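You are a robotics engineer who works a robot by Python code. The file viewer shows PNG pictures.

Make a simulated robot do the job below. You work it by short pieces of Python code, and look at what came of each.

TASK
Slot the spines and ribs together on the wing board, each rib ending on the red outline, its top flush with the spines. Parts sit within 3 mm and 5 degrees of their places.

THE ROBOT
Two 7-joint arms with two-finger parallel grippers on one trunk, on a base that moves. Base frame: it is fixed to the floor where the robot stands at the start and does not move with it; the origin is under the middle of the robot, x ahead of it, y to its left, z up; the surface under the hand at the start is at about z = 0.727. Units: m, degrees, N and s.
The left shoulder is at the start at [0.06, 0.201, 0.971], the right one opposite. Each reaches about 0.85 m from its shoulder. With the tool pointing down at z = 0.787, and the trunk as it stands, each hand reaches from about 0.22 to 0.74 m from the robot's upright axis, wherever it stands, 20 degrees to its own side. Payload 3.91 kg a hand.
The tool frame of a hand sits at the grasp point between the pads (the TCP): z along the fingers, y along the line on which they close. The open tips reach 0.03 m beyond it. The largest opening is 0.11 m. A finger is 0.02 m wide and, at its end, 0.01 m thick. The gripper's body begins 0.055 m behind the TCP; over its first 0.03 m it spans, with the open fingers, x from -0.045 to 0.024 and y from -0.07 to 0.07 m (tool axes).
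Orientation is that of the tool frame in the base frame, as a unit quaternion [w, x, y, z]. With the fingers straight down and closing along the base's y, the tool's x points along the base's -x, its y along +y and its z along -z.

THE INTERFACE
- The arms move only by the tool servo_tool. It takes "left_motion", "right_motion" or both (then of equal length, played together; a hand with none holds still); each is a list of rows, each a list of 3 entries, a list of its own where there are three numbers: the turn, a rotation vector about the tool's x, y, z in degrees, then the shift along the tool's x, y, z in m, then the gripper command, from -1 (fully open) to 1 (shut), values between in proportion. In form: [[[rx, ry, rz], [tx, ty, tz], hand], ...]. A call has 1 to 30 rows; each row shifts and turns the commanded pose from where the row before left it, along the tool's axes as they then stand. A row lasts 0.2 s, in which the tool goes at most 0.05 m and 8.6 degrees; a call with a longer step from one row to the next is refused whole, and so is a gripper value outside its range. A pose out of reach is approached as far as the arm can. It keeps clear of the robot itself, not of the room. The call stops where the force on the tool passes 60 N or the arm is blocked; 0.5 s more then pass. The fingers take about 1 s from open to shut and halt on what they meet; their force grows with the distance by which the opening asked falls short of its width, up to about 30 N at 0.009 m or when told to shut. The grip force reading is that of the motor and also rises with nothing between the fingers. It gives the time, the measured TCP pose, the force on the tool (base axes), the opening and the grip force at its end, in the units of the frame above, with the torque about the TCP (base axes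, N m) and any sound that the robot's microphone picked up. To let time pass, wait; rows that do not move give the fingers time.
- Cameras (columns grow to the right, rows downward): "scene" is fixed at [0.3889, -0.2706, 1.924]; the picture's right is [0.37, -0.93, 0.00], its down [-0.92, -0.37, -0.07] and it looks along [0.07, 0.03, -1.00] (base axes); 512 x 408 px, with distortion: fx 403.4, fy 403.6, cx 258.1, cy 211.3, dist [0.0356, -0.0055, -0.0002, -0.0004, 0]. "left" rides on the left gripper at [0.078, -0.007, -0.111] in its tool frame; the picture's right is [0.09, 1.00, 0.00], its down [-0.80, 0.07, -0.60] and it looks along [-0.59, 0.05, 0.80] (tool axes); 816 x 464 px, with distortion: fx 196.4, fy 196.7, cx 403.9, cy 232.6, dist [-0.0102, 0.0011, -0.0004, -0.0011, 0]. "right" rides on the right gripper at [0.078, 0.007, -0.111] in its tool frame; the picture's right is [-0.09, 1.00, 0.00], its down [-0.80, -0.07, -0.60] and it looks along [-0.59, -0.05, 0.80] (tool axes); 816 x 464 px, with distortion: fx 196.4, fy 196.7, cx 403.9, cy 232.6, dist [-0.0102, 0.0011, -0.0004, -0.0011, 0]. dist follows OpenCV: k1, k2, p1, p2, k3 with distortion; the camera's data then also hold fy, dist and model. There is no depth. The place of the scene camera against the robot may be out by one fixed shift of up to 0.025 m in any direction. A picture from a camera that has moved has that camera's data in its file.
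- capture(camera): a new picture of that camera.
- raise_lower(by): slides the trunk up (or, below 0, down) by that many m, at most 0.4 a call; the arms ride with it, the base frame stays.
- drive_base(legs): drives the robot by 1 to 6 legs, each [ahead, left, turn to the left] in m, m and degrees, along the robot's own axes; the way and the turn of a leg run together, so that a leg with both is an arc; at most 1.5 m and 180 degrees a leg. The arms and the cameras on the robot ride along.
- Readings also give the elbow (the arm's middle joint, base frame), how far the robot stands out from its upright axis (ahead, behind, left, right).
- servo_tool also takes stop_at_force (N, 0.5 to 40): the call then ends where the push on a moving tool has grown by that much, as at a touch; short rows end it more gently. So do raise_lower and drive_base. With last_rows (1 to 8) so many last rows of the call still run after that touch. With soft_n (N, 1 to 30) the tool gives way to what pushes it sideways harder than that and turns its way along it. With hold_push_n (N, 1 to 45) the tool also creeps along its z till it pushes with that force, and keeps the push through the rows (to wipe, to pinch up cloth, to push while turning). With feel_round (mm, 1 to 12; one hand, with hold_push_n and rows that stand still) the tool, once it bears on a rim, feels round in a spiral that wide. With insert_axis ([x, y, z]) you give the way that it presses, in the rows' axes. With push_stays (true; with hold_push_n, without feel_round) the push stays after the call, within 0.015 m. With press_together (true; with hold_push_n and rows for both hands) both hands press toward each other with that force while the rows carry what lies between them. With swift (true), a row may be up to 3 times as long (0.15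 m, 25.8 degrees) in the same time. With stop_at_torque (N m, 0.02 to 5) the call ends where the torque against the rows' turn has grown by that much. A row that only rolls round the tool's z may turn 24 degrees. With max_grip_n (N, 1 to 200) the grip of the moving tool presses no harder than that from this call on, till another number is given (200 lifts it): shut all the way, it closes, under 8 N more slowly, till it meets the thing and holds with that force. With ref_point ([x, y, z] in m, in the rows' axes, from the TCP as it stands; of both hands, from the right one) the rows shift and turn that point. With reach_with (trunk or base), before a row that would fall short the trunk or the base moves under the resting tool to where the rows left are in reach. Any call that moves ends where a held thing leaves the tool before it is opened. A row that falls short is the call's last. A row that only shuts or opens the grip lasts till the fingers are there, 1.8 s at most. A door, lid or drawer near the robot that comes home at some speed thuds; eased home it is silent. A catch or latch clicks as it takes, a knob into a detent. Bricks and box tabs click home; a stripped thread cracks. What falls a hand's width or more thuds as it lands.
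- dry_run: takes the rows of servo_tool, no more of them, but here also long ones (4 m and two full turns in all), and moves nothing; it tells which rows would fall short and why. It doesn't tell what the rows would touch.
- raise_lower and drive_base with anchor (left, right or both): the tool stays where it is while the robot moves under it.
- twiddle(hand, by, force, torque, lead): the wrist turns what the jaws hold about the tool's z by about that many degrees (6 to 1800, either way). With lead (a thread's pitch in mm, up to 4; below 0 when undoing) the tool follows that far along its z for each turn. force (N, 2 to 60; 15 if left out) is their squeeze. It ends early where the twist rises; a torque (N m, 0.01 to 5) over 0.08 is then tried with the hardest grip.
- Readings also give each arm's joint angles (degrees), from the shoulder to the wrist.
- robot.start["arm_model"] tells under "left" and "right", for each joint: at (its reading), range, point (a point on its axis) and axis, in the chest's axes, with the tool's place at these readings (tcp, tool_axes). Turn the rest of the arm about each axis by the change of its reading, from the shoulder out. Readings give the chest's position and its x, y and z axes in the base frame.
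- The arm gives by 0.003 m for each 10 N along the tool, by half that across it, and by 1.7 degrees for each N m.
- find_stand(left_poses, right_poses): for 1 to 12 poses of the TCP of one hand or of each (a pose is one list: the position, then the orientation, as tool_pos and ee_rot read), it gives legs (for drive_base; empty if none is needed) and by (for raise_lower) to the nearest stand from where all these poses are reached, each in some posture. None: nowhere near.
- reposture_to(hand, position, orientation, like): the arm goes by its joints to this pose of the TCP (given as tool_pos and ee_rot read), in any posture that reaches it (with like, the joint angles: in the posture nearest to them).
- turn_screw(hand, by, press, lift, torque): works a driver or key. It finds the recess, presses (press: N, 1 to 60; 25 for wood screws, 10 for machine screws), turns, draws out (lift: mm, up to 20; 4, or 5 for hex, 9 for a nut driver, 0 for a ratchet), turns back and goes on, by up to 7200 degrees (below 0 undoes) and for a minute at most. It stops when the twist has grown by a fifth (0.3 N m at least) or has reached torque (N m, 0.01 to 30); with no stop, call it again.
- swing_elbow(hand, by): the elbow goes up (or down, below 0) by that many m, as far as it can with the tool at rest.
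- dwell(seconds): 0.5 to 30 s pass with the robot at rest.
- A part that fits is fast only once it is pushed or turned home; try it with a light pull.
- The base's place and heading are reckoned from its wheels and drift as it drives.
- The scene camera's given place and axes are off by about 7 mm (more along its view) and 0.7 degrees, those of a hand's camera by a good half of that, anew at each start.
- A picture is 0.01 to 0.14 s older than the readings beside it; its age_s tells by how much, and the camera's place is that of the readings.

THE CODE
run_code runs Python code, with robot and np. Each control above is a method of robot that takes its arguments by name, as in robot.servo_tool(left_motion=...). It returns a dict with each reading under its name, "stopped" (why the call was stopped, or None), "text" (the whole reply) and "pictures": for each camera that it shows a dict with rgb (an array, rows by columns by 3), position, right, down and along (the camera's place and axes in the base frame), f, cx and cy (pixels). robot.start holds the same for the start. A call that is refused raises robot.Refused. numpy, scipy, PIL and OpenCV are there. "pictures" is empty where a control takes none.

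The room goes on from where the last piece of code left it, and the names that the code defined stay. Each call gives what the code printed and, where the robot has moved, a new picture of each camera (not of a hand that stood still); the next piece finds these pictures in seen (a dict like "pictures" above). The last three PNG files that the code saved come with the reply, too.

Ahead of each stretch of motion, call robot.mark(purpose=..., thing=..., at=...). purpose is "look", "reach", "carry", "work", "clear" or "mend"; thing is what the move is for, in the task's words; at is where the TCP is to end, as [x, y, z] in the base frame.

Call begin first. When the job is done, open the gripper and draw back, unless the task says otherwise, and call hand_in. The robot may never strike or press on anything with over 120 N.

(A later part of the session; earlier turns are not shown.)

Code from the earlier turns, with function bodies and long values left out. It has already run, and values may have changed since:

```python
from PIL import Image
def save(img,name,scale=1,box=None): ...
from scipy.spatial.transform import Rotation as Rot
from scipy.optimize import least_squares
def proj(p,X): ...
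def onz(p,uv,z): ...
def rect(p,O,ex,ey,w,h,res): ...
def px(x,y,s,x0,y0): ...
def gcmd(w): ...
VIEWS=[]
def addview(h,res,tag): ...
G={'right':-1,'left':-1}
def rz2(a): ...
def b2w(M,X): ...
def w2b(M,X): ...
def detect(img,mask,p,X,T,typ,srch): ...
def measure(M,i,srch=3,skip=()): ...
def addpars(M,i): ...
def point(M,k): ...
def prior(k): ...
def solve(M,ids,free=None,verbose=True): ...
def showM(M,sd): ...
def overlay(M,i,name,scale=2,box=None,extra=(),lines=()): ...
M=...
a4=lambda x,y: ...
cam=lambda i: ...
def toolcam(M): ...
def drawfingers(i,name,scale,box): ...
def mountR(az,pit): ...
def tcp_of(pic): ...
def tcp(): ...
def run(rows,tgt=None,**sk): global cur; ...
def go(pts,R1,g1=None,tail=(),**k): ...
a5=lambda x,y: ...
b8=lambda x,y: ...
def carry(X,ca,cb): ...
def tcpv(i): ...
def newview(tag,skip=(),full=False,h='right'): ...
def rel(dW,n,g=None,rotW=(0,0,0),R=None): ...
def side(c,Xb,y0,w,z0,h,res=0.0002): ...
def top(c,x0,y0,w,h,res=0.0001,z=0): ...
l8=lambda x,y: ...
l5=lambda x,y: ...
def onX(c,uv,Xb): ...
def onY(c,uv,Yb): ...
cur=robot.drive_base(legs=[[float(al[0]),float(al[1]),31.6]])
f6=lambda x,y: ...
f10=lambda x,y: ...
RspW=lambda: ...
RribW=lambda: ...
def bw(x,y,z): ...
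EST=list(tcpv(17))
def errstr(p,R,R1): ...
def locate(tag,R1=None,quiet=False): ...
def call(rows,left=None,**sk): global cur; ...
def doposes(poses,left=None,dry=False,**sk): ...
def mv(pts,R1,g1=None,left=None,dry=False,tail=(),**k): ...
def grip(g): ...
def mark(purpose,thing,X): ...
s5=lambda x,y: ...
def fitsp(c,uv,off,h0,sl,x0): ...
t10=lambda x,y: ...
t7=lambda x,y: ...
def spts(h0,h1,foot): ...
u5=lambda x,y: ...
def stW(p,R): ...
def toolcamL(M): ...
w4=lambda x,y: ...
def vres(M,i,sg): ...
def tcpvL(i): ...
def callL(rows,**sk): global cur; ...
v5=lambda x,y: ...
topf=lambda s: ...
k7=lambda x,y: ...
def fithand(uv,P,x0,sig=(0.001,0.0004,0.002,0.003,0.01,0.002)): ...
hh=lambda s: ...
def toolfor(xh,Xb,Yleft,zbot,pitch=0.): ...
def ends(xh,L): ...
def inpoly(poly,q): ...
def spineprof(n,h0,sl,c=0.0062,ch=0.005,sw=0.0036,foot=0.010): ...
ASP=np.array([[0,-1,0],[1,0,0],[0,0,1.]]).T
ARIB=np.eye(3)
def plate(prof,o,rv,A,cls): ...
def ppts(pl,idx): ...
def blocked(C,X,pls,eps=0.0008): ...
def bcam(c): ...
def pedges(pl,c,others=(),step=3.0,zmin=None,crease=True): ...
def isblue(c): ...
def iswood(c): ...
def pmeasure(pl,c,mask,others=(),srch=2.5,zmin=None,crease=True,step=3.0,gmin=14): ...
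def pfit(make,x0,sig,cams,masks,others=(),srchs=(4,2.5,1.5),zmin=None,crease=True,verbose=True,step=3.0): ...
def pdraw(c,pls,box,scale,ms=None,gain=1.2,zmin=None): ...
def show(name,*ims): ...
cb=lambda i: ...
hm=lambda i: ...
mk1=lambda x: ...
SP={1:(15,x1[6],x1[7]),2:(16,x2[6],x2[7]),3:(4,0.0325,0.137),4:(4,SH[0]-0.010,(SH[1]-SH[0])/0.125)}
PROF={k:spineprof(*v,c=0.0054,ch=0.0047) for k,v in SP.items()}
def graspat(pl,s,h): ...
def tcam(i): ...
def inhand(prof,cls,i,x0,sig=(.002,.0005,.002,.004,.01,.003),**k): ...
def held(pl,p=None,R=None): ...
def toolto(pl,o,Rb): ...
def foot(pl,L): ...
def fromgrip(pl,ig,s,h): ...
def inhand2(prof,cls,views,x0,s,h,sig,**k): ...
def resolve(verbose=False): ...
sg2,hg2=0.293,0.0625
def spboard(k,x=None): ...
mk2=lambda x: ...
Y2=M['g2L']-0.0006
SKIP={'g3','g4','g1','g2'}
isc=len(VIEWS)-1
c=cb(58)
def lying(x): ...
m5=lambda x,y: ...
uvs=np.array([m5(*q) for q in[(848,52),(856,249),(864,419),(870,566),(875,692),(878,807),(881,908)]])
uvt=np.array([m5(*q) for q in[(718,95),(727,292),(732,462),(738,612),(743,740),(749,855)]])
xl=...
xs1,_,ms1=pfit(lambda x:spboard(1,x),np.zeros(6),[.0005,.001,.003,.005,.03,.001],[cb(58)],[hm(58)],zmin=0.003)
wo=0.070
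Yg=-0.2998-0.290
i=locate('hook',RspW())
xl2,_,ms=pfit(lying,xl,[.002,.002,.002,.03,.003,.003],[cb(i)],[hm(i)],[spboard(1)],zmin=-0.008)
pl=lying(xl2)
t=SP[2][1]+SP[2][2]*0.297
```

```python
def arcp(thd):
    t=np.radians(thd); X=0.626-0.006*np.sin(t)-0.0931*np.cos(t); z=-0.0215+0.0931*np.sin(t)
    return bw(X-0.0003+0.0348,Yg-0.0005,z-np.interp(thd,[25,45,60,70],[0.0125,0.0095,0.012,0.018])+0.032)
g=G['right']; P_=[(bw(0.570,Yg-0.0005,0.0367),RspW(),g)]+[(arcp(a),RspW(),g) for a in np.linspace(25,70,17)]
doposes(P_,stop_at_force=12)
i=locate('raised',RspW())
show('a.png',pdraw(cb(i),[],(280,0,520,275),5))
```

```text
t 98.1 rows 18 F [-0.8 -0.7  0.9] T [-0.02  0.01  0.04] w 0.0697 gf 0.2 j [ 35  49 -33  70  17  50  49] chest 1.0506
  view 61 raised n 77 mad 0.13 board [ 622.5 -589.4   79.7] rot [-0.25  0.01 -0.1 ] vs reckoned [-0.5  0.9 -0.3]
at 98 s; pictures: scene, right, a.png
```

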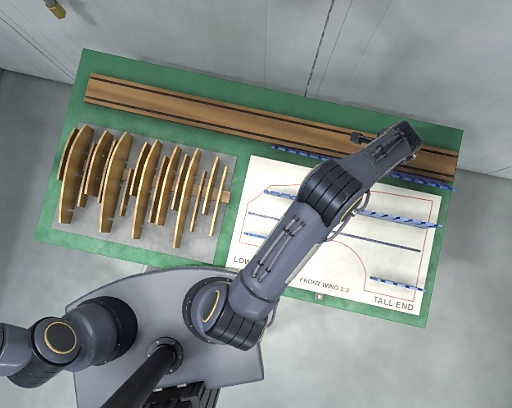

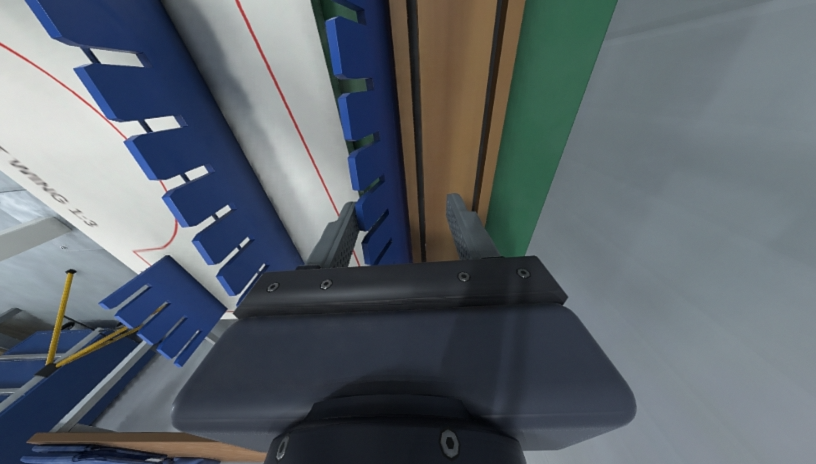

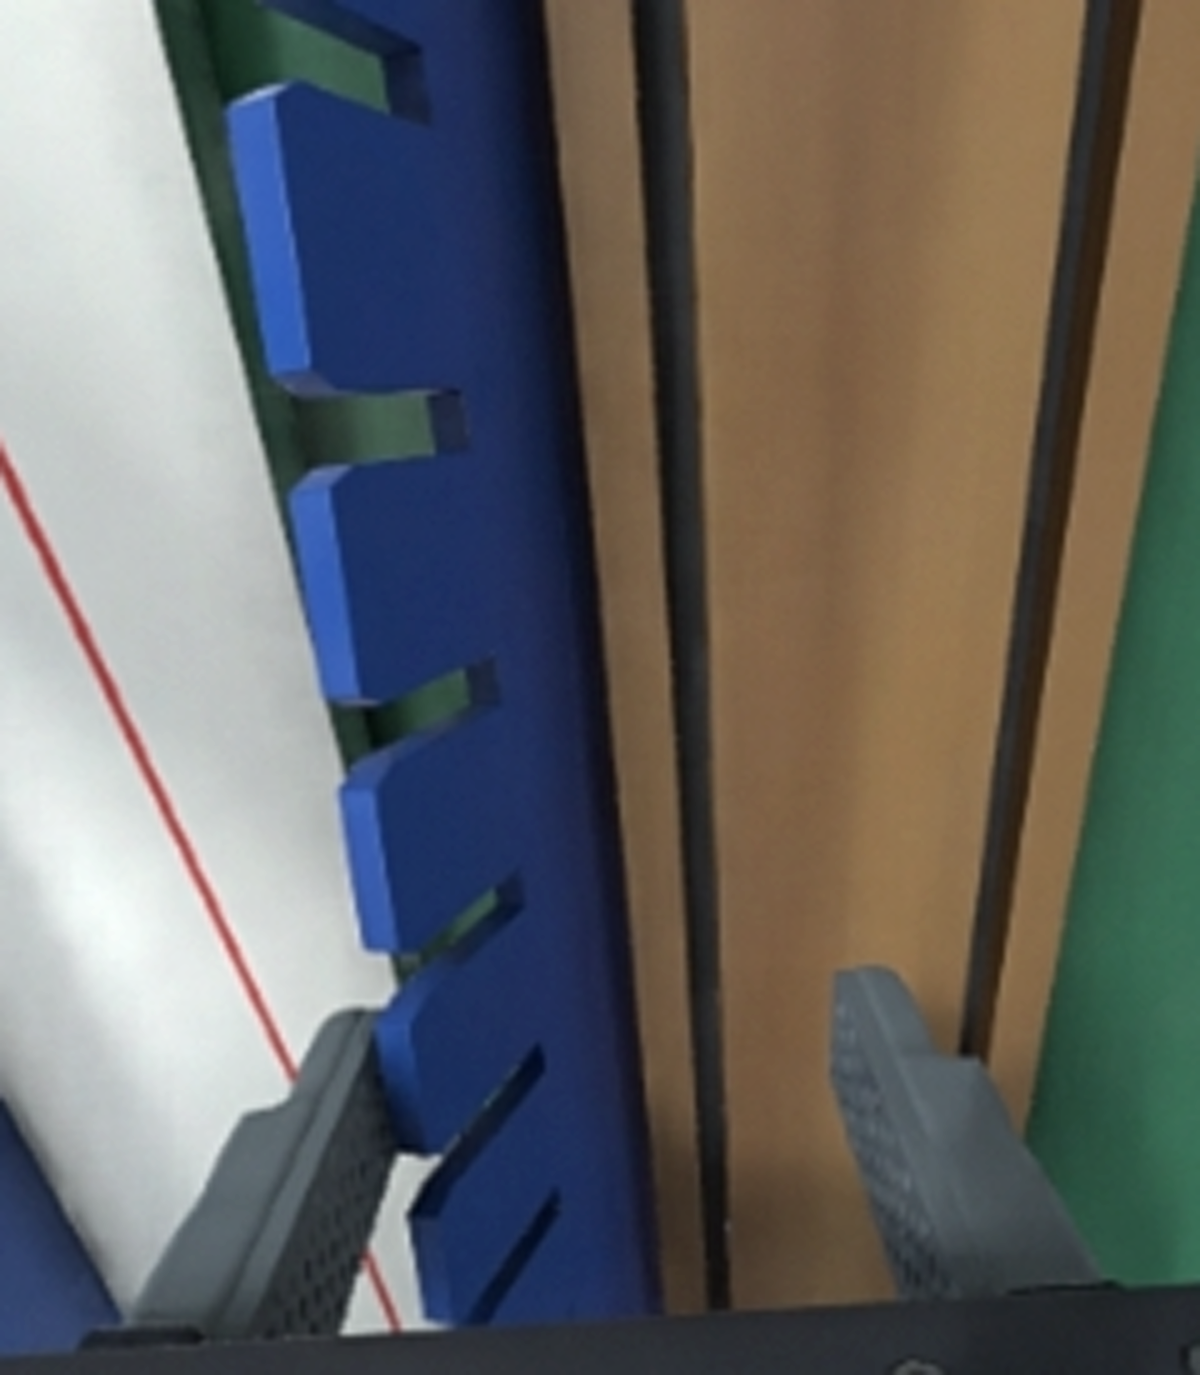

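```python
P_=[(bw(0.6224,-0.590,0.080),RspW(),gcmd(w_)) for w_ in(0.060,0.049,0.038,0.028,0.019,0.013,0.013)]+[(bw(0.6224,y,z),RspW(),gcmd(0.013)) for y,z in((-0.590,0.076),(-0.591,0.069),(-0.592,0.061),(-0.593,0.055),(-0.593,0.052))]
doposes(P_)
i=locate('upright_s2',RspW())
xu,_,ms=pfit(lambda x:plate(PROF[2],x[:3],x[3:6],ASP,'blue'),[0.622,-0.3003,-0.0115,0,-0.03,0],[.002,.002,.002,.002,.05,.004],[cb(i)],[hm(i)],zmin=-0.003)
show('a.png',pdraw(cb(i),[plate(PROF[2],xu[:3],xu[3:6],ASP,'blue')],(340,0,460,270),5,ms[0],zmin=-0.003))
```

```text
t 101.7 rows 12 F [-0.2 -0.7  0.2] T [0.04 0.01 0.01] w 0.0134 gf 0.1 j [ 37  52 -32  68  18  48  48] chest 1.0506
  view 62 upright_s2 n 72 mad 0.11 board [ 622.3 -593.2   51.7] rot [-0.05 -0.22 -0.06] vs reckoned [-0.1 -0.2 -0.3]
fit [ 622.4 -300.1  -14.2    1.6    0.9   -2.9] sd [0.2 0.1 0.5 1.7 2.5 1. ] n [134] mad px 0.45
at 102 s; pictures: scene, right, a.png
```

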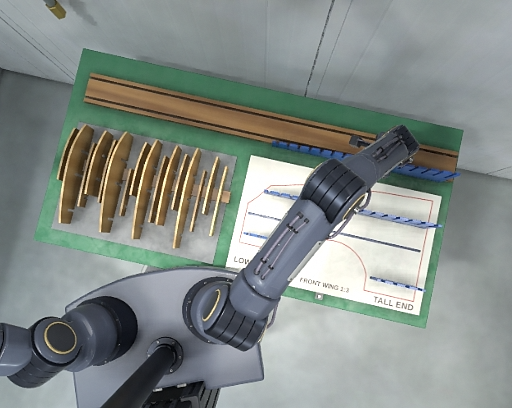

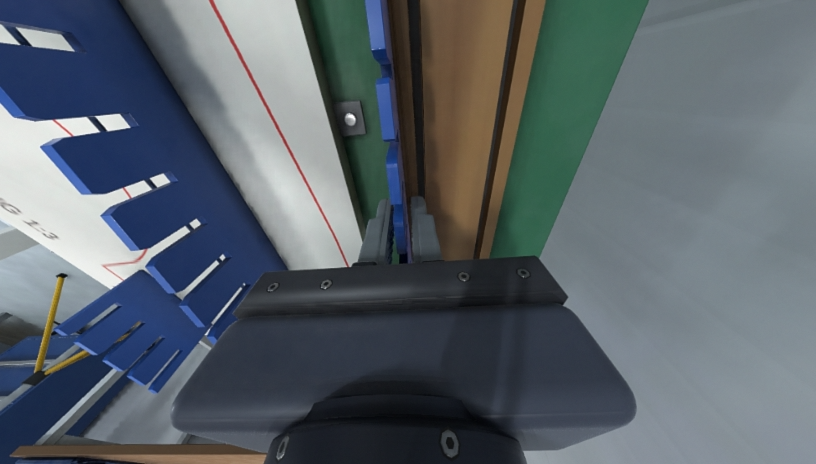

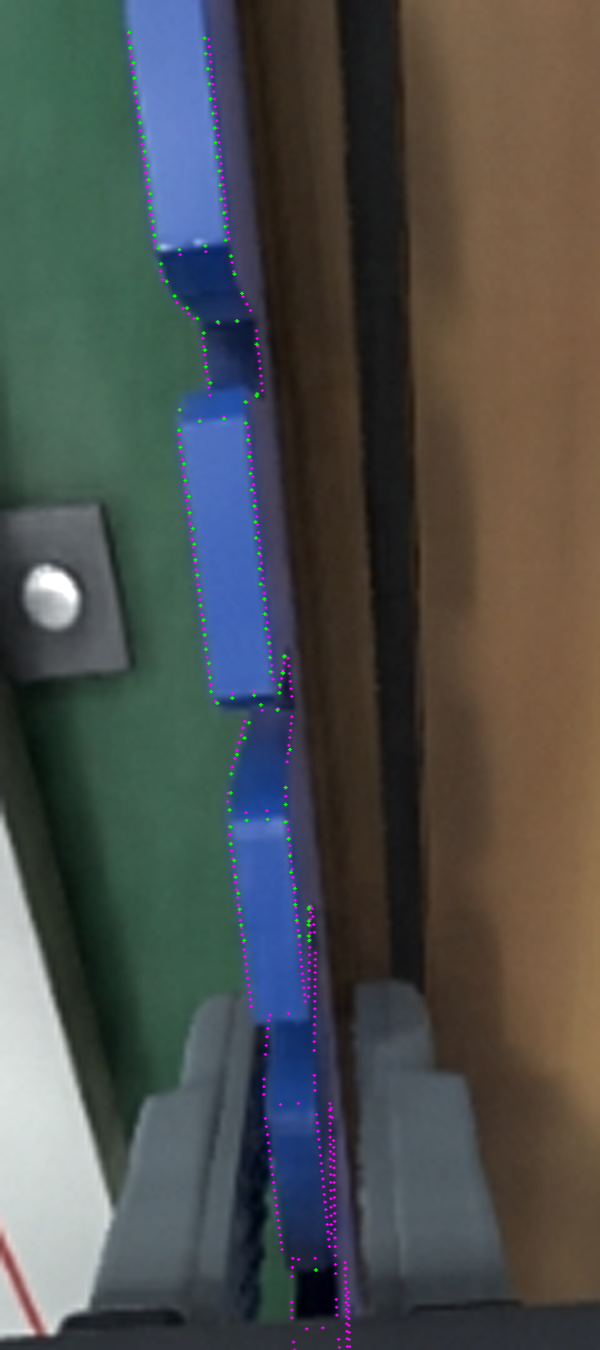

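```python
grip(1)
ig2=locate('grip_s2b',RspW())
xu0=np.array([0.6224,-0.3002,-0.0135,0,0,-0.001]); hg2=0.065
xg=fromgrip(plate(PROF[2],xu0[:3],xu0[3:],ASP,'blue'),ig2,sg2,hg2); print(xg*1e3); xg0=xg.copy(); xg0[[1,3,5]]=0
H2,xh2,ms=inhand2(PROF[2],'blue',[ig2],xg0,sg2,hg2,(.001,.0005,.001,.001,.002,.001))
mark('carry','longer long spine',bw(M['g2'],Y2-sg2,hg2))
p,R=toolto(H2,[M['g2'],Y2,0.010+0.010],ASP); pb=w2b(M,EST[0]); pt=w2b(M,p)
mv([bw(pb[0]-0.003,pb[1],0.10),bw(0.56,pb[1]+0.01,0.203),bw(pt[0],pt[1],0.203),p],R,rad=[0.03,0.05,0.035],v=0.018)
ih=locate('hover_g2',R)
if not cur['stopped']:
    H2,xh2,ms=inhand2(PROF[2],'blue',[ih],xg0,sg2,hg2,(.001,.0005,.003,.001,.002,.001))
    print(foot(H2,0.509),M['g2'],Y2)
show('a.png',pdraw(tcam(ig2),[],(340,0,460,270),5),pdraw(tcam(ih),[H2],(340,0,460,270),5,ms))
```

```text
t 102.7 rows 1 F [-1.1 -0.  -0.1] T [-0.02 -0.01  0.04] w 0.0054 gf 30.0 j [ 37  52 -32  68  18  48  48] chest 1.0506
  view 63 grip_s2b n 73 mad 0.12 board [ 622.1 -593.5   50.8] rot [-0.08 -0.14 -0.05] vs reckoned [-0.3 -0.2 -0.8]
[ 0.2657  0.0446 -0.6691  2.5145  1.4287  0.204 ]
fit [ 0.1 -0.3 -0.2 -0.3  2.2  0.1] sd [0.1 0.1 0.4 0.9 1.7 0.7] n [124] mad px 0.49
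t 108.2 rows 25 F [-0.6  0.4 -3.2] T [-0.01 -0.03 -0.03] w 0.0054 gf 29.6 j [ 42  27 -33 114  18  25  27] chest 1.0506
  view 64 hover_g2 n 153 mad 0.12 board [ 405.4 -569.3   85.6] rot [ 0.39  0.32 -0.06] vs reckoned [ 0.1 -0.2  0.9]
fit [ 0.1 -0.1 -1.3  0.5  2.  -0.4] sd [0.1 0.1 0.4 0.9 1.7 0.7] n [132] mad px 0.23
[[405.0, -275.7, 13.9], [404.8, -530.2, 12.2], [404.7, -784.7, 10.5]] 0.40490433706236345 -0.27601784171915283
at 108 s; pictures: scene, right, a.png
```

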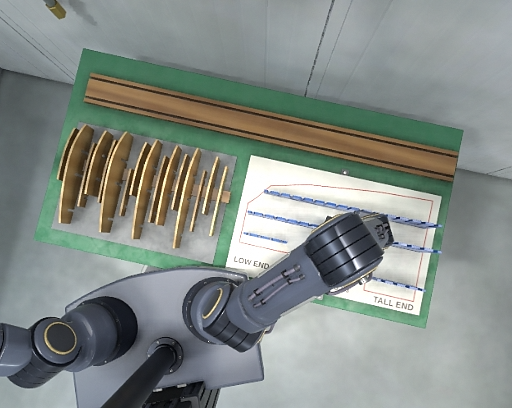

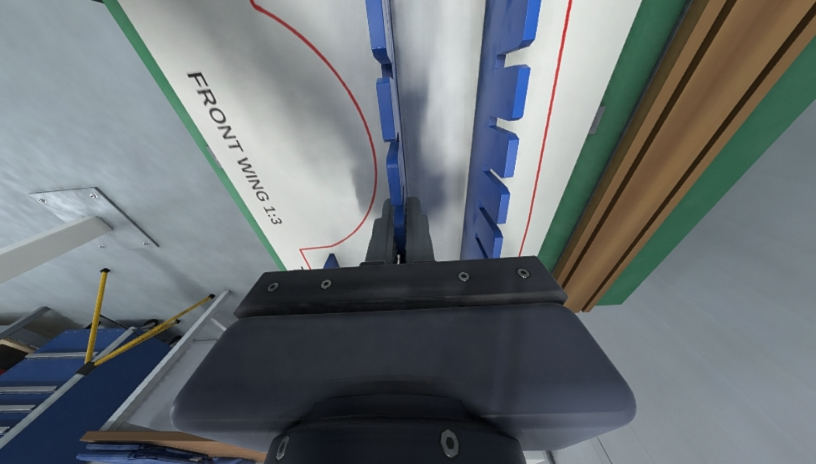

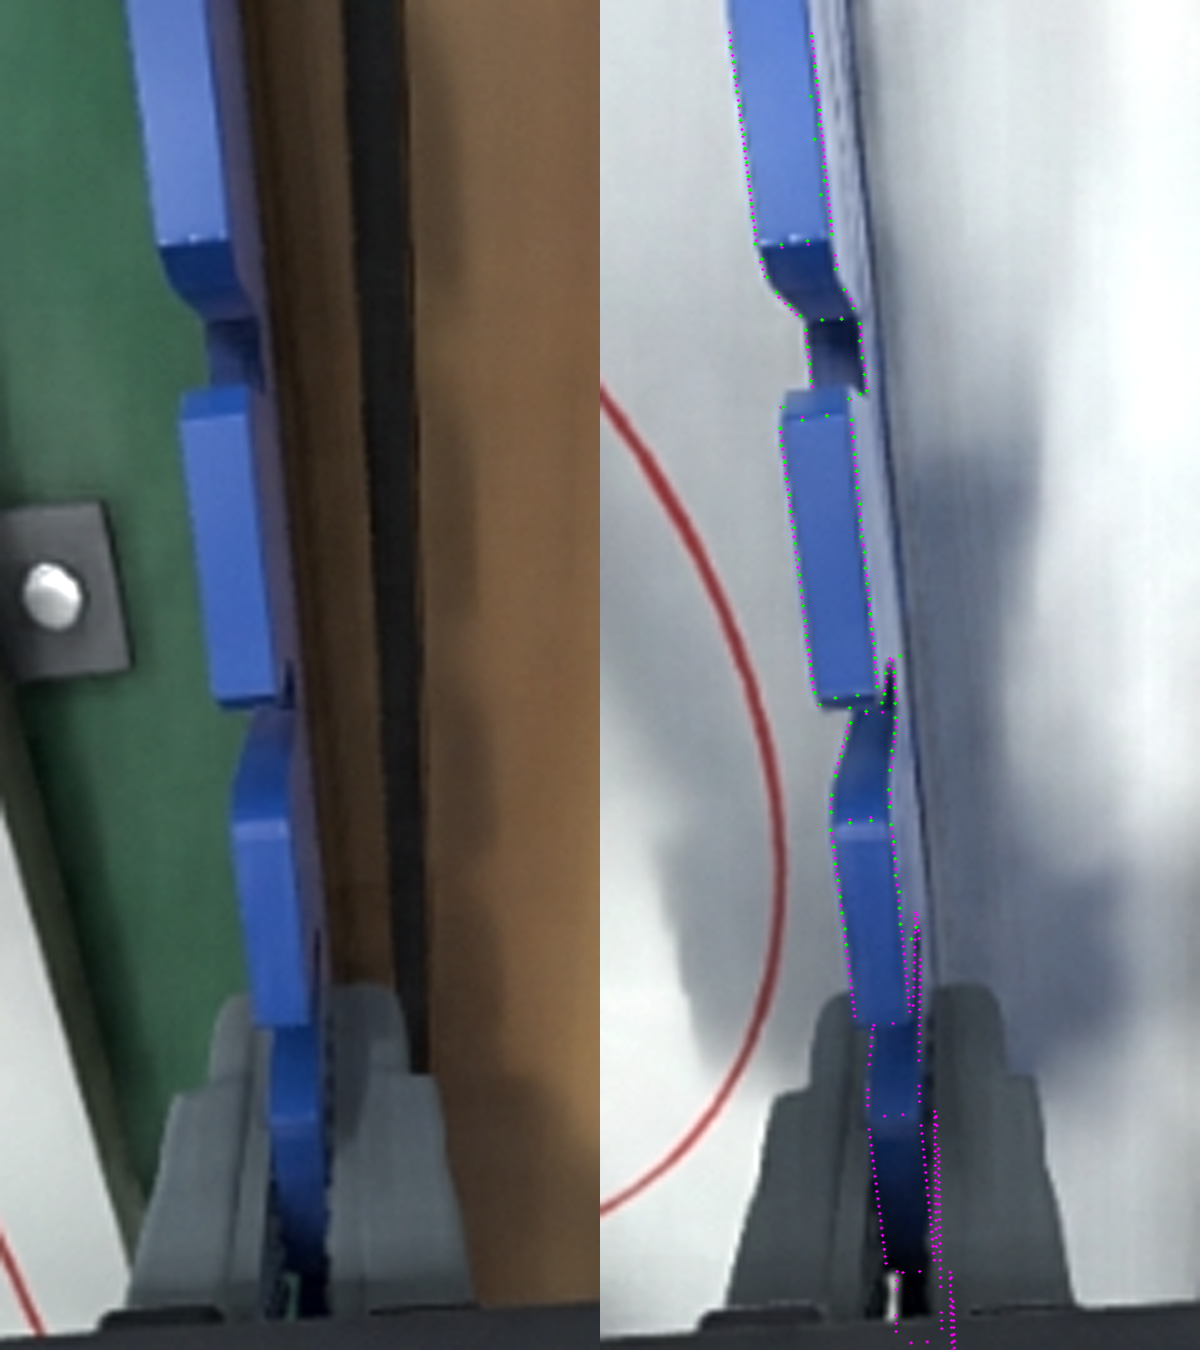

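```python
H2,xh2,ms=inhand2(PROF[2],'blue',[ig2,ih],xg0,sg2,hg2,(.001,.0005,.001,.001,.002,.001))
print(foot(H2,0.509))
p,R=EST
doposes([(p+rz2(M['bpsi'])@[0,-0.0003,-d],R,1) for d in(0.002,0.005,0.007,0.008)])
i=locate('mouth_g2',R); print(foot(H2,0.509))
```

```text
fit [ 0.1 -0.2 -1.   0.1  2.5  0.2] sd [0.  0.  0.3 0.8 1.6 0.6] n [121, 133] mad px 0.34
[[405.1, -275.7, 13.7], [404.8, -530.2, 11.9], [404.5, -784.7, 10.1]]
t 109.2 rows 4 F [-0.2 -0.4 -1.9] T [ 0.01 -0.03  0.  ] w 0.0054 gf 30.6 j [ 43  28 -32 114  19  24  26] chest 1.0506
  view 65 mouth_g2 n 154 mad 0.09 board [ 405.2 -568.9   78.3] rot [-0.02  0.    0.03] vs reckoned [-0.2  0.7  0.6]
[[404.7, -275.3, 6.3], [404.6, -529.8, 4.6], [404.4, -784.3, 2.8]]
at 109 s; pictures: scene, right
```

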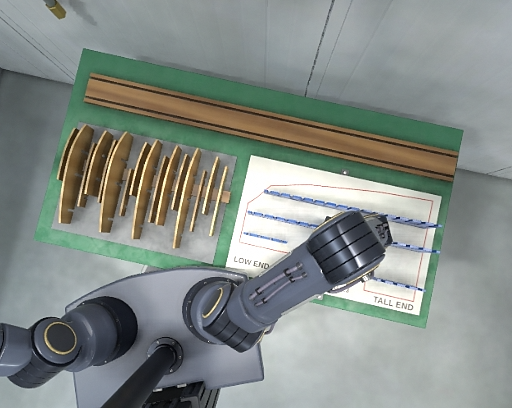

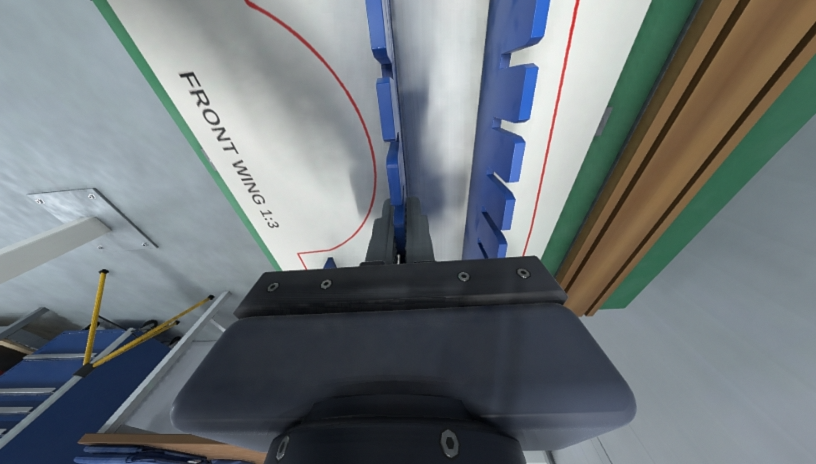

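```python
p,R=EST; Qb=rz2(M['bpsi'])
doposes([(p+Qb@[0.0003,-0.0007,-d],R,1) for d in(0.001,0.0025,0.004,0.006,0.008,0.010,0.012,0.014,0.016,0.018,0.020)],stop_at_force=7)
i=locate('in_g2',R); print(foot(H2,0.509))
```

```text
t 111.9 rows 11 F [ 0.9  1.1 -0.8] T [-0.11 -0.01  0.04] w 0.0054 gf 30.4 j [ 46  30 -30 114  21  22  25] chest 1.0505
    ["stopped in row 11 (right hand): the force on the tool changed by as much as was asked; the commanded pose now lies on the row's line, as far along as "]
  view 66 in_g2 n 160 mad 0.13 board [ 405.  -569.7   63. ] rot [-0.25 -0.04  0.04] vs reckoned [-0.5 -0.1  4.7]
[[404.4, -276.4, -10.3], [404.4, -530.9, -10.9], [404.5, -785.4, -11.5]]
at 112 s; pictures: scene, right
```

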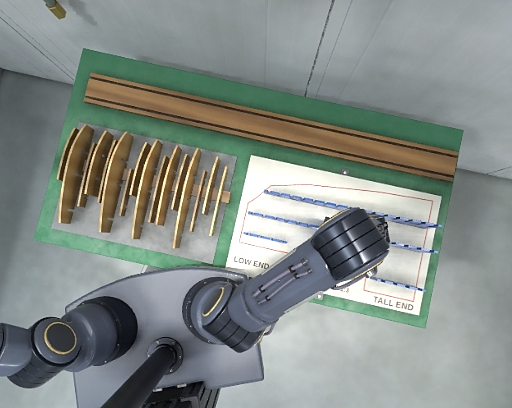

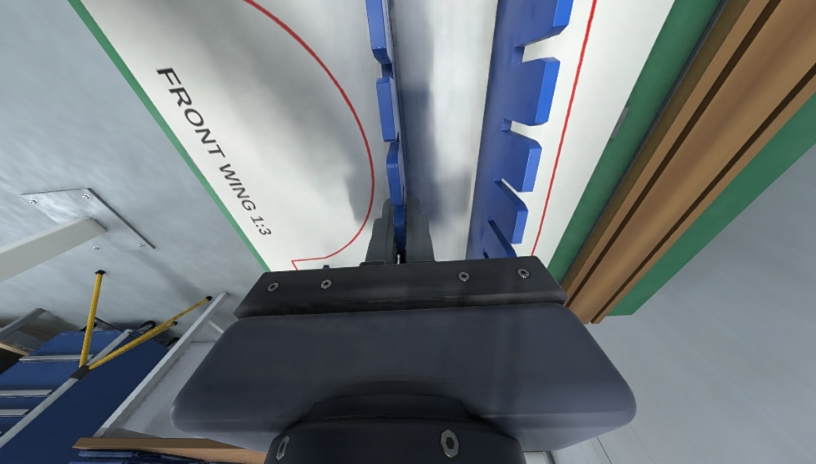

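```python
addview('scene',cur,'rack'); VIEWS[-1]['stand']=0; ISC=len(VIEWS)-1
ILP=newview('rack',skip=SKIP,h='left')
im=top(cam(4),0.60,-0.23,0.60,0.39,0.0004); im2=top(cam(1),0.60,-0.23,0.60,0.39,0.0004); im3=top(cam(15),0.60,-0.23,0.60,0.39,0.0004)
YS={k:M['g2L']-0.0006-0.0145-0.032*(k-1) for k in range(1,17)}
def redat(im,Y,x0,x1):
    c=int(round((-0.23-Y)/0.0004)); r0,r1=int((0.60-x1)/0.0004),int((0.60-x0)/0.0004)
    a=im[r0:r1,c-2:c+3].astype(float).mean(1); v=a[:,0]-a[:,1]; v=np.clip(v-np.median(v)-0.3*(v.max()-np.median(v)),0,None)
    return 0.60-(r0+(v*np.arange(len(v))).sum()/v.sum())*0.0004 if v.max()>5 else np.nan
OUT={}
for k,Y in YS.items():
    f_=[redat(i_,Y,0.42,0.57) for i_ in(im,im2,im3)]; n_=[redat(i_,Y,0.245,0.395) for i_ in(im,im2)]
    OUT[k]=(np.nanmedian(n_),np.nanmedian(f_)); print(k,round(Y,4),np.round(n_,4),np.round(f_,4))
def sideY(c,Yb,x0,w,z0,h,res): return rect(c,b2w(M,[x0,Yb,z0]),rz2(M['bpsi'])@[1,0,0],[0,0,-1],w,h,res)
Image.fromarray(top(cam(ISC),0.60,0.31,0.56,0.39,0.0004,z=-0.017)).save('a.png')
Image.fromarray(np.clip(1.3*np.vstack([sideY(cam(ILP),0.118,0.23,0.36,0.12,0.15,0.0003),sideY(cam(1),0.112,0.23,0.36,0.12,0.15,0.0003)]),0,255).astype(np.uint8)).save('b.png')
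```

```text
68 left rack n 6 mad 0.16 [-0.3 -0.1 -0.6 -0.1  0.3 -0. ]
1 -0.2905 [0.316 0.316] [0.4558 0.4557 0.4554]
2 -0.3225 [0.3156 0.3161] [0.4974 0.4966 0.4965]
3 -0.3545 [0.3164 0.3161] [0.5057 0.5061 0.5058]
4 -0.3865 [0.3159 0.3159] [0.5148 0.5141 0.5128]
5 -0.4185 [0.3158 0.3158] [0.5226 0.5221 0.5219]
6 -0.4505 [0.3392 0.339 ] [0.527  0.5267 0.5276]
7 -0.4825 [0.3646 0.3649] [0.531  0.5312 0.5308]
8 -0.5145 [0.3774 0.3774] [0.5343 0.535  0.5351]
9 -0.5465 [0.3793 0.3796] [0.5385 0.5382 0.5383]
10 -0.5785 [0.3726 0.3727] [0.5427 0.5426 0.5423]
11 -0.6105 [0.3542 0.355 ] [0.5453 0.5454 0.5457]
12 -0.6425 [0.3147 0.3131] [0.5488    nan 0.5487]
13 -0.6745 [0.2593 0.2602] [0.5507    nan 0.5503]
14 -0.7065 [0.2603 0.2601] [0.5516    nan 0.5516]
15 -0.7385 [0.2594 0.2599] [0.5539    nan 0.5537]
16 -0.7705 [0.2597 0.26  ] [0.5551    nan 0.5527]
at 112 s; pictures: a.png, b.png
```

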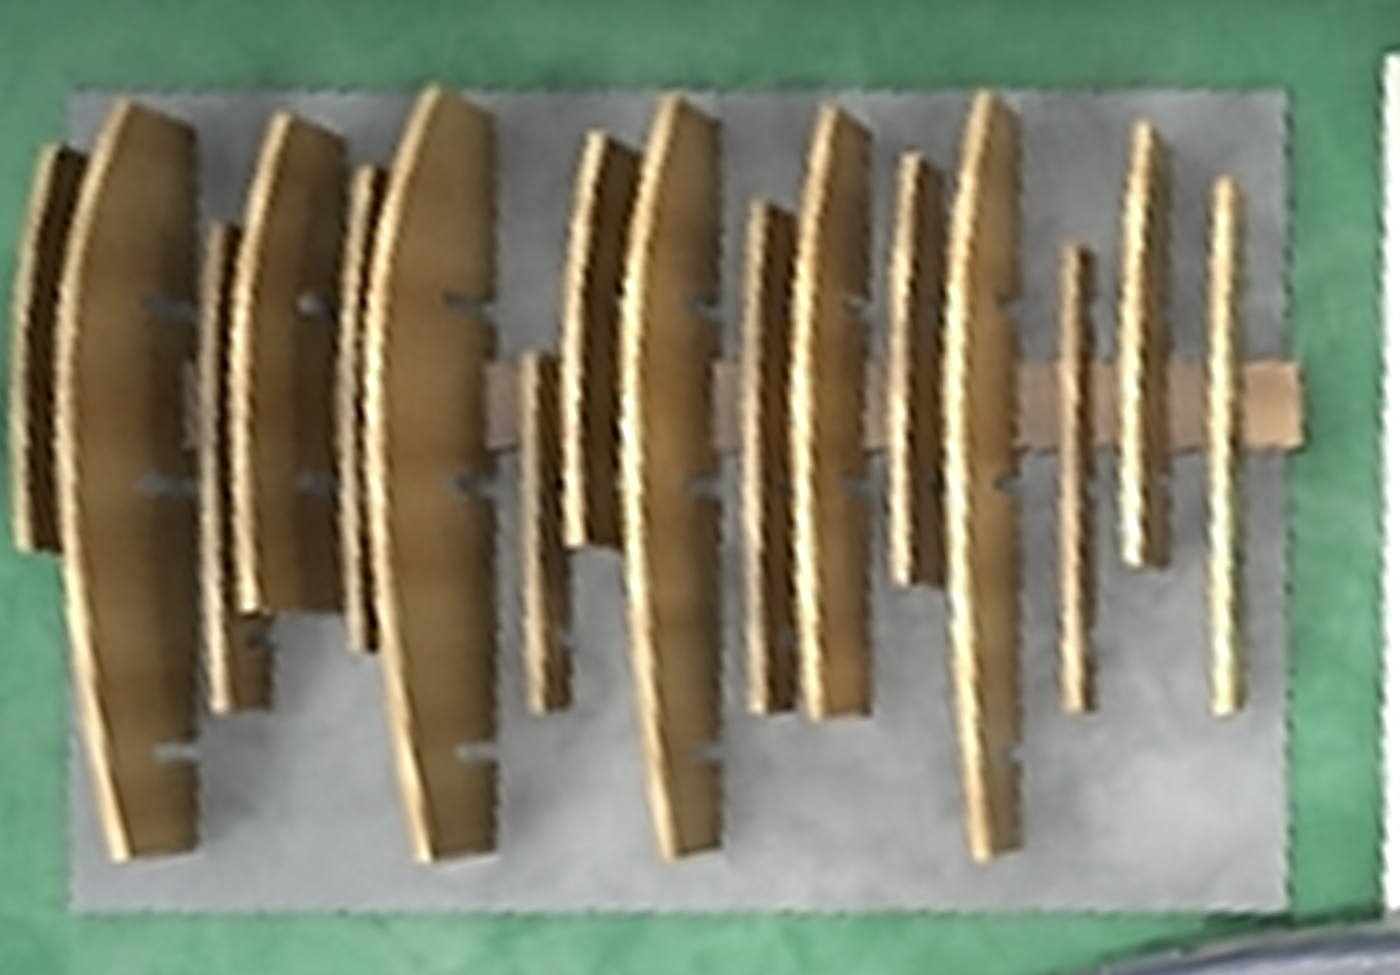

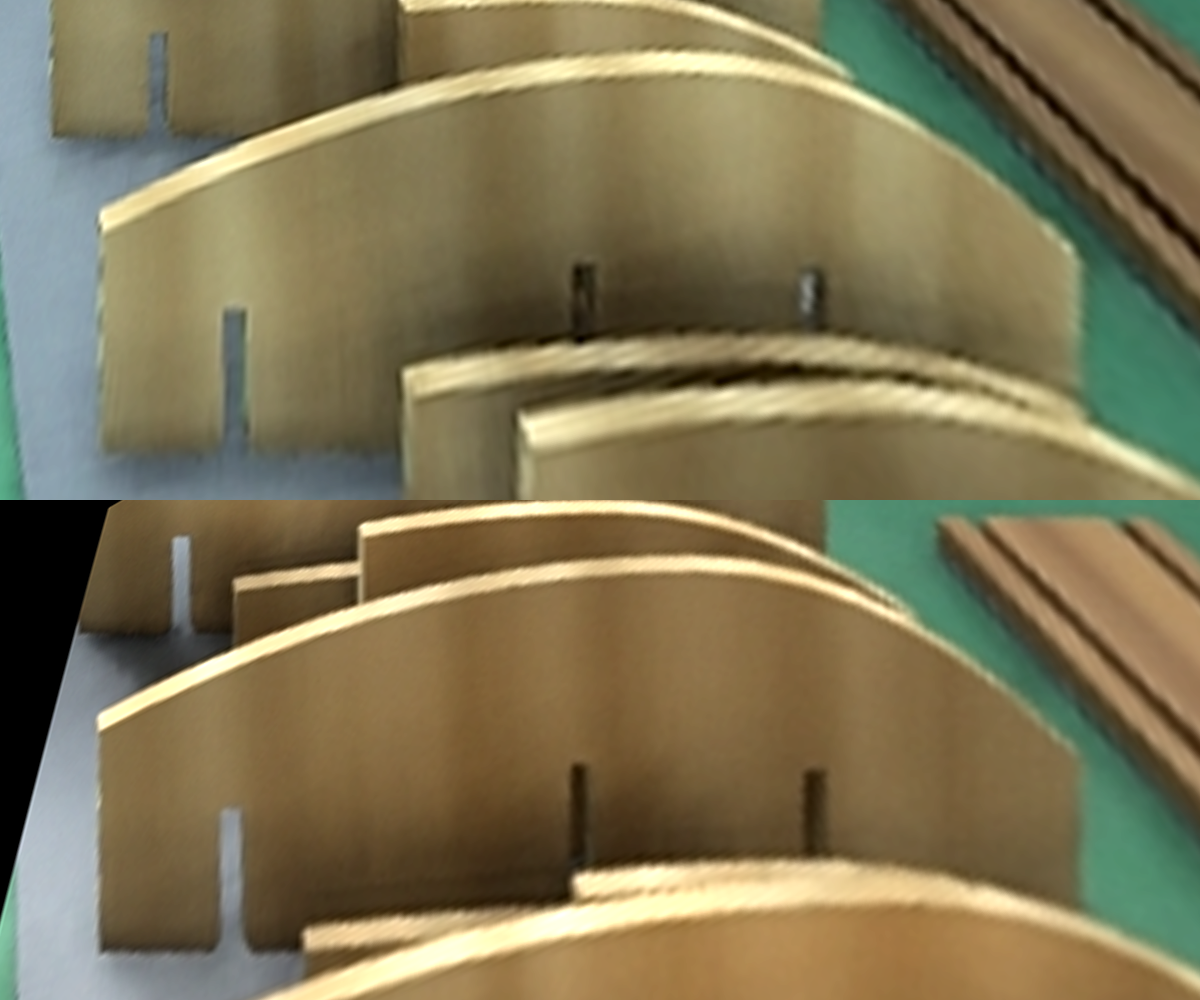

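```python
from scipy.interpolate import CubicSpline
FX=np.array([0.26,0.29,0.32,0.35,0.38,0.41,0.44,0.47,0.50,0.53,0.555]); FH=np.array([66.0,82.2,94.2,103.2,108.9,112.8,114,109.8,99,80.1,59.8])/112.3
HK={k:SP[2][1]+SP[2][2]*(0.0145+0.032*(k-1)) for k in range(1,17)}
def slotsof(k): return [0.2998]*(k>=13)+[0.3449]*(k<=4)+[0.4049]+[0.4749]*(k>=2)
XR=0.44
def ribprof(k,near=None,far=None,H=None,FH_=None):
    near=OUT[k][0] if near is None else near; far=OUT[k][1] if far is None else far; H=HK[k] if H is None else H
    f=CubicSpline(FX,FH if FH_ is None else FH_); P=[(near,0)]
    for m in slotsof(k):
        d=H*float(f(m))/2+0.0003; P+=[(m-.0054,0),(m-.0035,.0047),(m-.0035,d),(m+.0035,d),(m+.0035,.0047),(m+.0054,0)]
    P+=[(far,0)]+[(x,H*float(f(x))) for x in np.linspace(far,near,int((OUT[k][1]-OUT[k][0])/0.012)+1)]
    return np.array(P)-[XR,0]
RK={1:8,2:14,3:3,4:11,5:6,6:16,7:1,8:9,9:15,10:4,11:12,12:7,13:13,14:2,15:10,16:5}
RX={j:np.array([XR,0.1142+0.03*(6-j),-0.0165,0,0,0,OUT[k][0],OUT[k][1],HK[k]]) for j,k in RK.items()}
def rib(j,x=None):
    x=RX[j] if x is None else x; return plate(ribprof(RK[j],*x[6:9]),x[:3],x[3:6],ARIB,'wood')
print([(i,d['h'],d['tag']) for i,d in enumerate(VIEWS) if d['h']!='right'])
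vs=[1,2,15,18,3,25,32,ISC]; cams=[cb(i) for i in vs]; masks=[hm(i) for i in vs]
import time; t0=time.time()
# the tallest rib first, with its curve free
j=6; oth=[rib(q) for q in RK if q!=j]
mk=lambda x:plate(ribprof(16,x[6],x[7],HK[16],x[8:]),x[:3],x[3:6],ARIB,'wood')
x,sd,ms=pfit(mk,np.r_[RX[6][:8],FH],[.002,.003,.002,.02,.002,.005,.003,.003]+[.03]*11,cams,masks,oth,zmin=-0.012); print(time.time()-t0)
FH=x[8:]; print(CubicSpline(FX,FH)([0.2998,0.3449,0.4049,0.4749])*HK[16],SP[4][1]+SP[4][2]*0.1105,HK[16],SP[1][1]+SP[1][2]*(0.0145+14*.032))
RX[6][:8]=x[:8]
show('a.png',pdraw(cb(18),[rib(q) for q in RK],(215,0,560,215),4.5,zmin=-0.017))
```

```text
[(0, 'scene', 'start'), (2, 'left', 'start'), (4, 'scene', 'in1'), (11, 'left', 'g3_side'), (13, 'left', 'g3_side2'), (15, 'left', 'after_g3'), (16, 'scene', 'after_g3'), (18, 'left', 'stand1'), (19, 'scene', 'stand1'), (21, 'left', 'parked'), (22, 'scene', 'parked'), (26, 'left', 'fallen'), (27, 'scene', 'fallen'), (37, 'left', 'present'), (38, 'left', 'take'), (41, 'left', 'upright'), (43, 'left', 'regrip'), (59, 'scene', 'fallen_s2'), (67, 'scene', 'rack'), (68, 'left', 'rack')]
fit [ 439.6  114.   -15.4   -9.7    0.2    2.6  260.3  554.1  588.   716.4  820.6  903.5  963.   996.1 1006.5  972.1  870.   707.1  518.6] sd [0.1 0.3 0.6 2.8 1.7 0.8 0.1 0.4 5.6 5.3 5.3 5.3 5.4 5.4 5.5 5.6 5.7 6.3 8.3] n [196, 120, 98, 103, 0, 0, 0, 65] mad px 0.31
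1.2606985569000244
[0.0855 0.1012 0.1127 0.109 ] 0.08546067526833714 0.11357882156275123 0.11003843954398083
at 112 s; pictures: a.png
```

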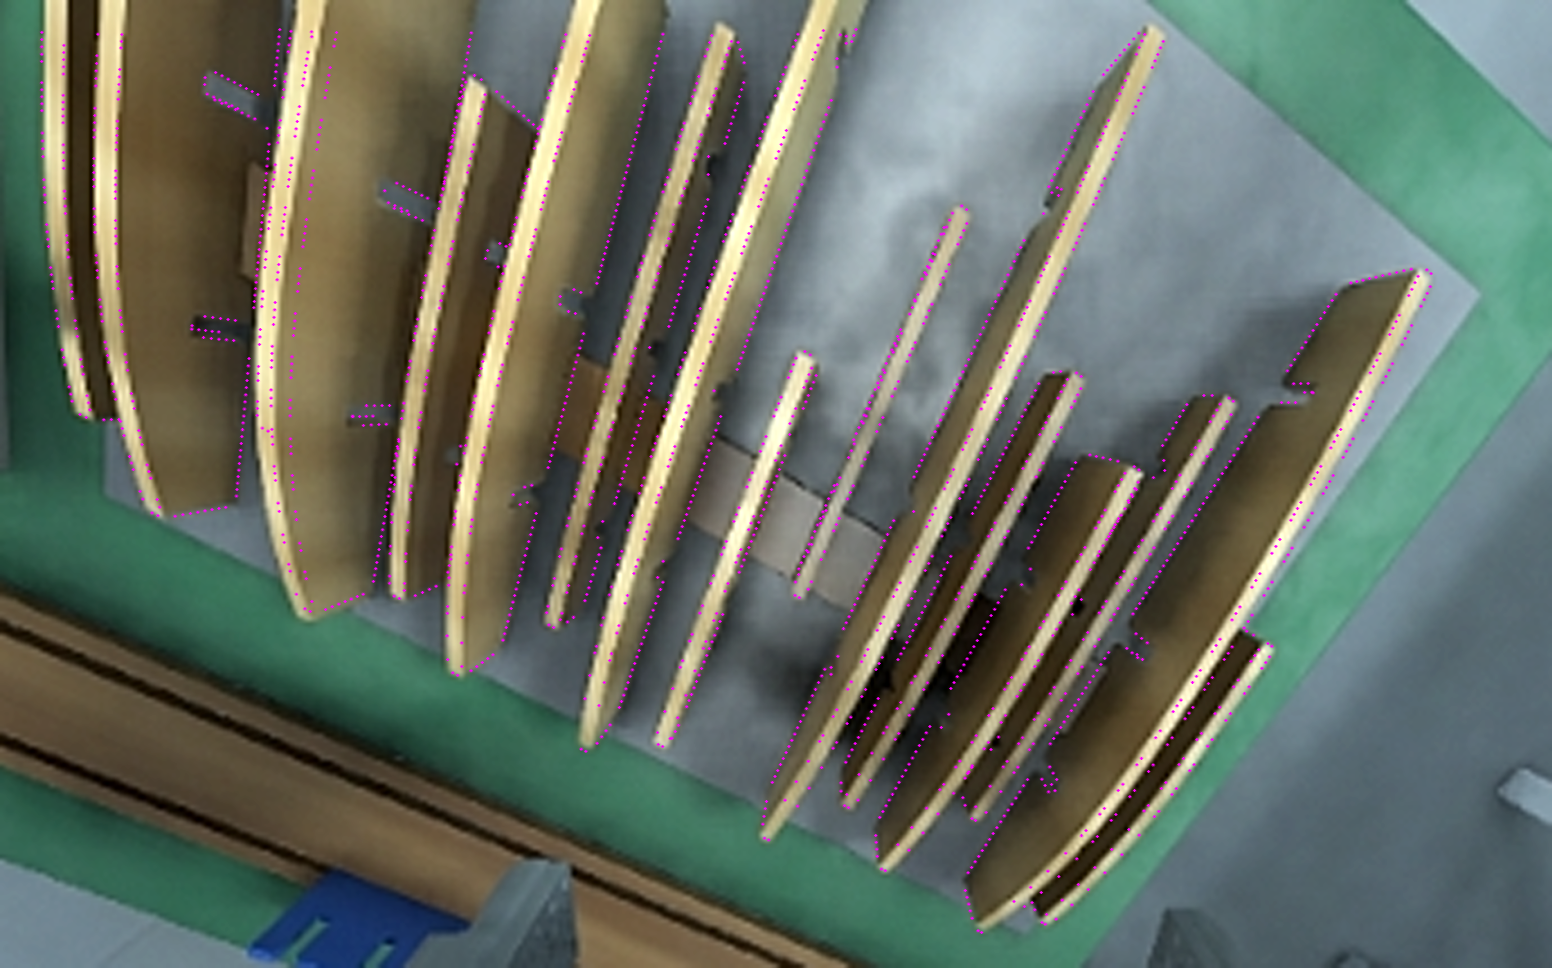

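```python
FH=FH*HK[16]/(HK[16]*CubicSpline(FX,FH)(0.4049))*0.998
vs=[1,2,15,18,3,25,32,20,17,ISC]; cams=[cb(i) for i in vs]; masks=[hm(i) for i in vs]
def score(j,k):
    old=RK[j]; RK[j]=k; x0=np.array([XR,0.1142+0.03*(6-j),-0.0158,0,0,0,OUT[k][0],OUT[k][1],HK[k]])
    oth=[rib(q) for q in RK if q!=j and abs(q-j)<=5]
    x,sd,ms=pfit(lambda x:rib(j,x),x0,[.001,.001,.0003,.004,.001,.003,.003,.003,.0002],cams,masks,oth,zmin=-0.012,verbose=False,srchs=(2.5,1.2))
    pl=rib(j,x); r=np.concatenate([((proj(c,ppts(pl,m[0]))-m[1])*m[2]).sum(1) for c,m in zip(cams,ms) if len(m[0])]); RK[j]=old
    return int((np.abs(r)<0.4).sum())
for it in range(2):
  for j in (2,9,13,1,8):
    c_={k:score(j,k) for k in ((13,14,15,16) if j in(2,9,13) else (7,8,9,10))}; k=max(c_,key=c_.get); print(j,c_)
    RK[j]=k; RX[j][6:9]=OUT[k][0],OUT[k][1],HK[k]
for j in RK:
    k=RK[j]; oth=[rib(q) for q in RK if q!=j and abs(q-j)<=5]; x0=RX[j].copy(); x0[2]=-0.0158
    x,sd,ms=pfit(lambda x:rib(j,x),x0,[.002,.002,.0003,.01,.001,.005,.004,.004,.005],cams,masks,oth,zmin=-0.012,verbose=False,srchs=(3,2,1.2)); RX[j]=x
    print('#%2d k=%2d'%(j,k),(x[:6]*1e3).round(1),'ends',((x[6:8]+x[0]-XR)*1e3).round(1),'vs',(np.array(OUT[k])*1e3).round(1),'H %.1f vs %.1f'%(x[8]*1e3,HK[k]*1e3),'n',sum(len(m[0]) for m in ms))
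print(sorted(RK.values()))
show('a.png',pdraw(cb(18),[rib(q) for q in RK],(215,0,560,215),4.5,zmin=-0.017)); show('b.png',pdraw(cb(1),[rib(q) for q in RK],(455,0,816,240),4.5,zmin=-0.017))
```

```text
2 {13: 385, 14: 266, 15: 157, 16: 159}
9 {13: 554, 14: 589, 15: 533, 16: 441}
13 {13: 626, 14: 985, 15: 1060, 16: 859}
1 {7: 78, 8: 122, 9: 123, 10: 80}
8 {7: 177, 8: 233, 9: 306, 10: 277}
2 {13: 385, 14: 266, 15: 157, 16: 159}
9 {13: 554, 14: 589, 15: 533, 16: 441}
13 {13: 626, 14: 985, 15: 1060, 16: 859}
1 {7: 78, 8: 122, 9: 123, 10: 80}
8 {7: 177, 8: 233, 9: 306, 10: 277}
# 1 k= 9 [439.8 262.7 -15.8  -0.4  -0.1   2.5] ends [377.9 528.5] vs [379.5 538.3] H 76.7 vs 79.0 n 165
# 2 k=13 [439.7 233.7 -15.9  -9.8  -0.2   3.4] ends [260.9 549.1] vs [259.7 550.5] H 99.1 vs 98.8 n 506
# 3 k= 3 [442.6 204.5 -15.9   0.8  -0.3  -3.5] ends [315.2 505. ] vs [316.2 505.8] H 50.0 vs 49.4 n 282
# 4 k=11 [439.8 174.7 -15.8  -2.5  -0.7   0.3] ends [354.7 544.9] vs [354.6 545.4] H 88.8 vs 88.9 n 430
# 5 k= 6 [440.5 143.6 -15.8  -1.8  -0.    0.3] ends [339.9 525.6] vs [339.1 527. ] H 67.5 vs 64.2 n 239
# 6 k=16 [439.8 115.1 -16.3   1.9  -0.6   0.4] ends [260.  554.4] vs [259.8 553.9] H 114.0 vs 113.6 n 728
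# 7 k= 1 [440.4  84.7 -15.8  -0.2   0.1  -1.1] ends [315.5 458. ] vs [316.  455.7] H 39.3 vs 39.5 n 287
# 8 k= 9 [438.7  54.3 -15.8  -6.6   0.    2.9] ends [379.9 539.4] vs [379.5 538.3] H 79.3 vs 79.0 n 386
# 9 k=14 [440.2  24.4 -15.9  -5.1  -0.5   0.1] ends [259.7 551.1] vs [260.2 551.6] H 103.4 vs 103.7 n 809
#10 k= 4 [440.2  -5.6 -15.8  -2.4  -0.    0.1] ends [316.3 513.6] vs [315.9 514.1] H 52.7 vs 54.3 n 663
#11 k=12 [440.  -34.2 -16.2  12.8   0.3  -5.2] ends [314.4 549.1] vs [313.9 548.7] H 93.0 vs 93.8 n 1067
#12 k= 7 [440.2 -65.6 -16.   -1.2   0.    0.3] ends [365.6 531.2] vs [364.7 531. ] H 67.9 vs 69.1 n 799
#13 k=15 [440.2 -95.5 -16.7  -0.4   0.1   0.8] ends [260.  553.5] vs [259.6 553.8] H 108.1 vs 108.6 n 1429
#14 k= 2 [ 441.8 -124.9  -15.8    8.6   -0.5   -0.5] ends [316.1 498. ] vs [315.9 496.6] H 43.0 vs 44.4 n 510
#15 k=10 [ 440.3 -155.5  -15.9   -2.8   -1.5    0.7] ends [372.9 542.3] vs [372.6 542.6] H 82.7 vs 84.0 n 869
#16 k= 5 [ 441.1 -185.4  -15.9   -4.8   -0.6    0.1] ends [315.9 522. ] vs [315.8 522.1] H 58.1 vs 59.3 n 596
[1, 2, 3, 4, 5, 6, 7, 9, 9, 10, 11, 12, 13, 14, 15, 16]
at 112 s; pictures: a.png, b.png
```

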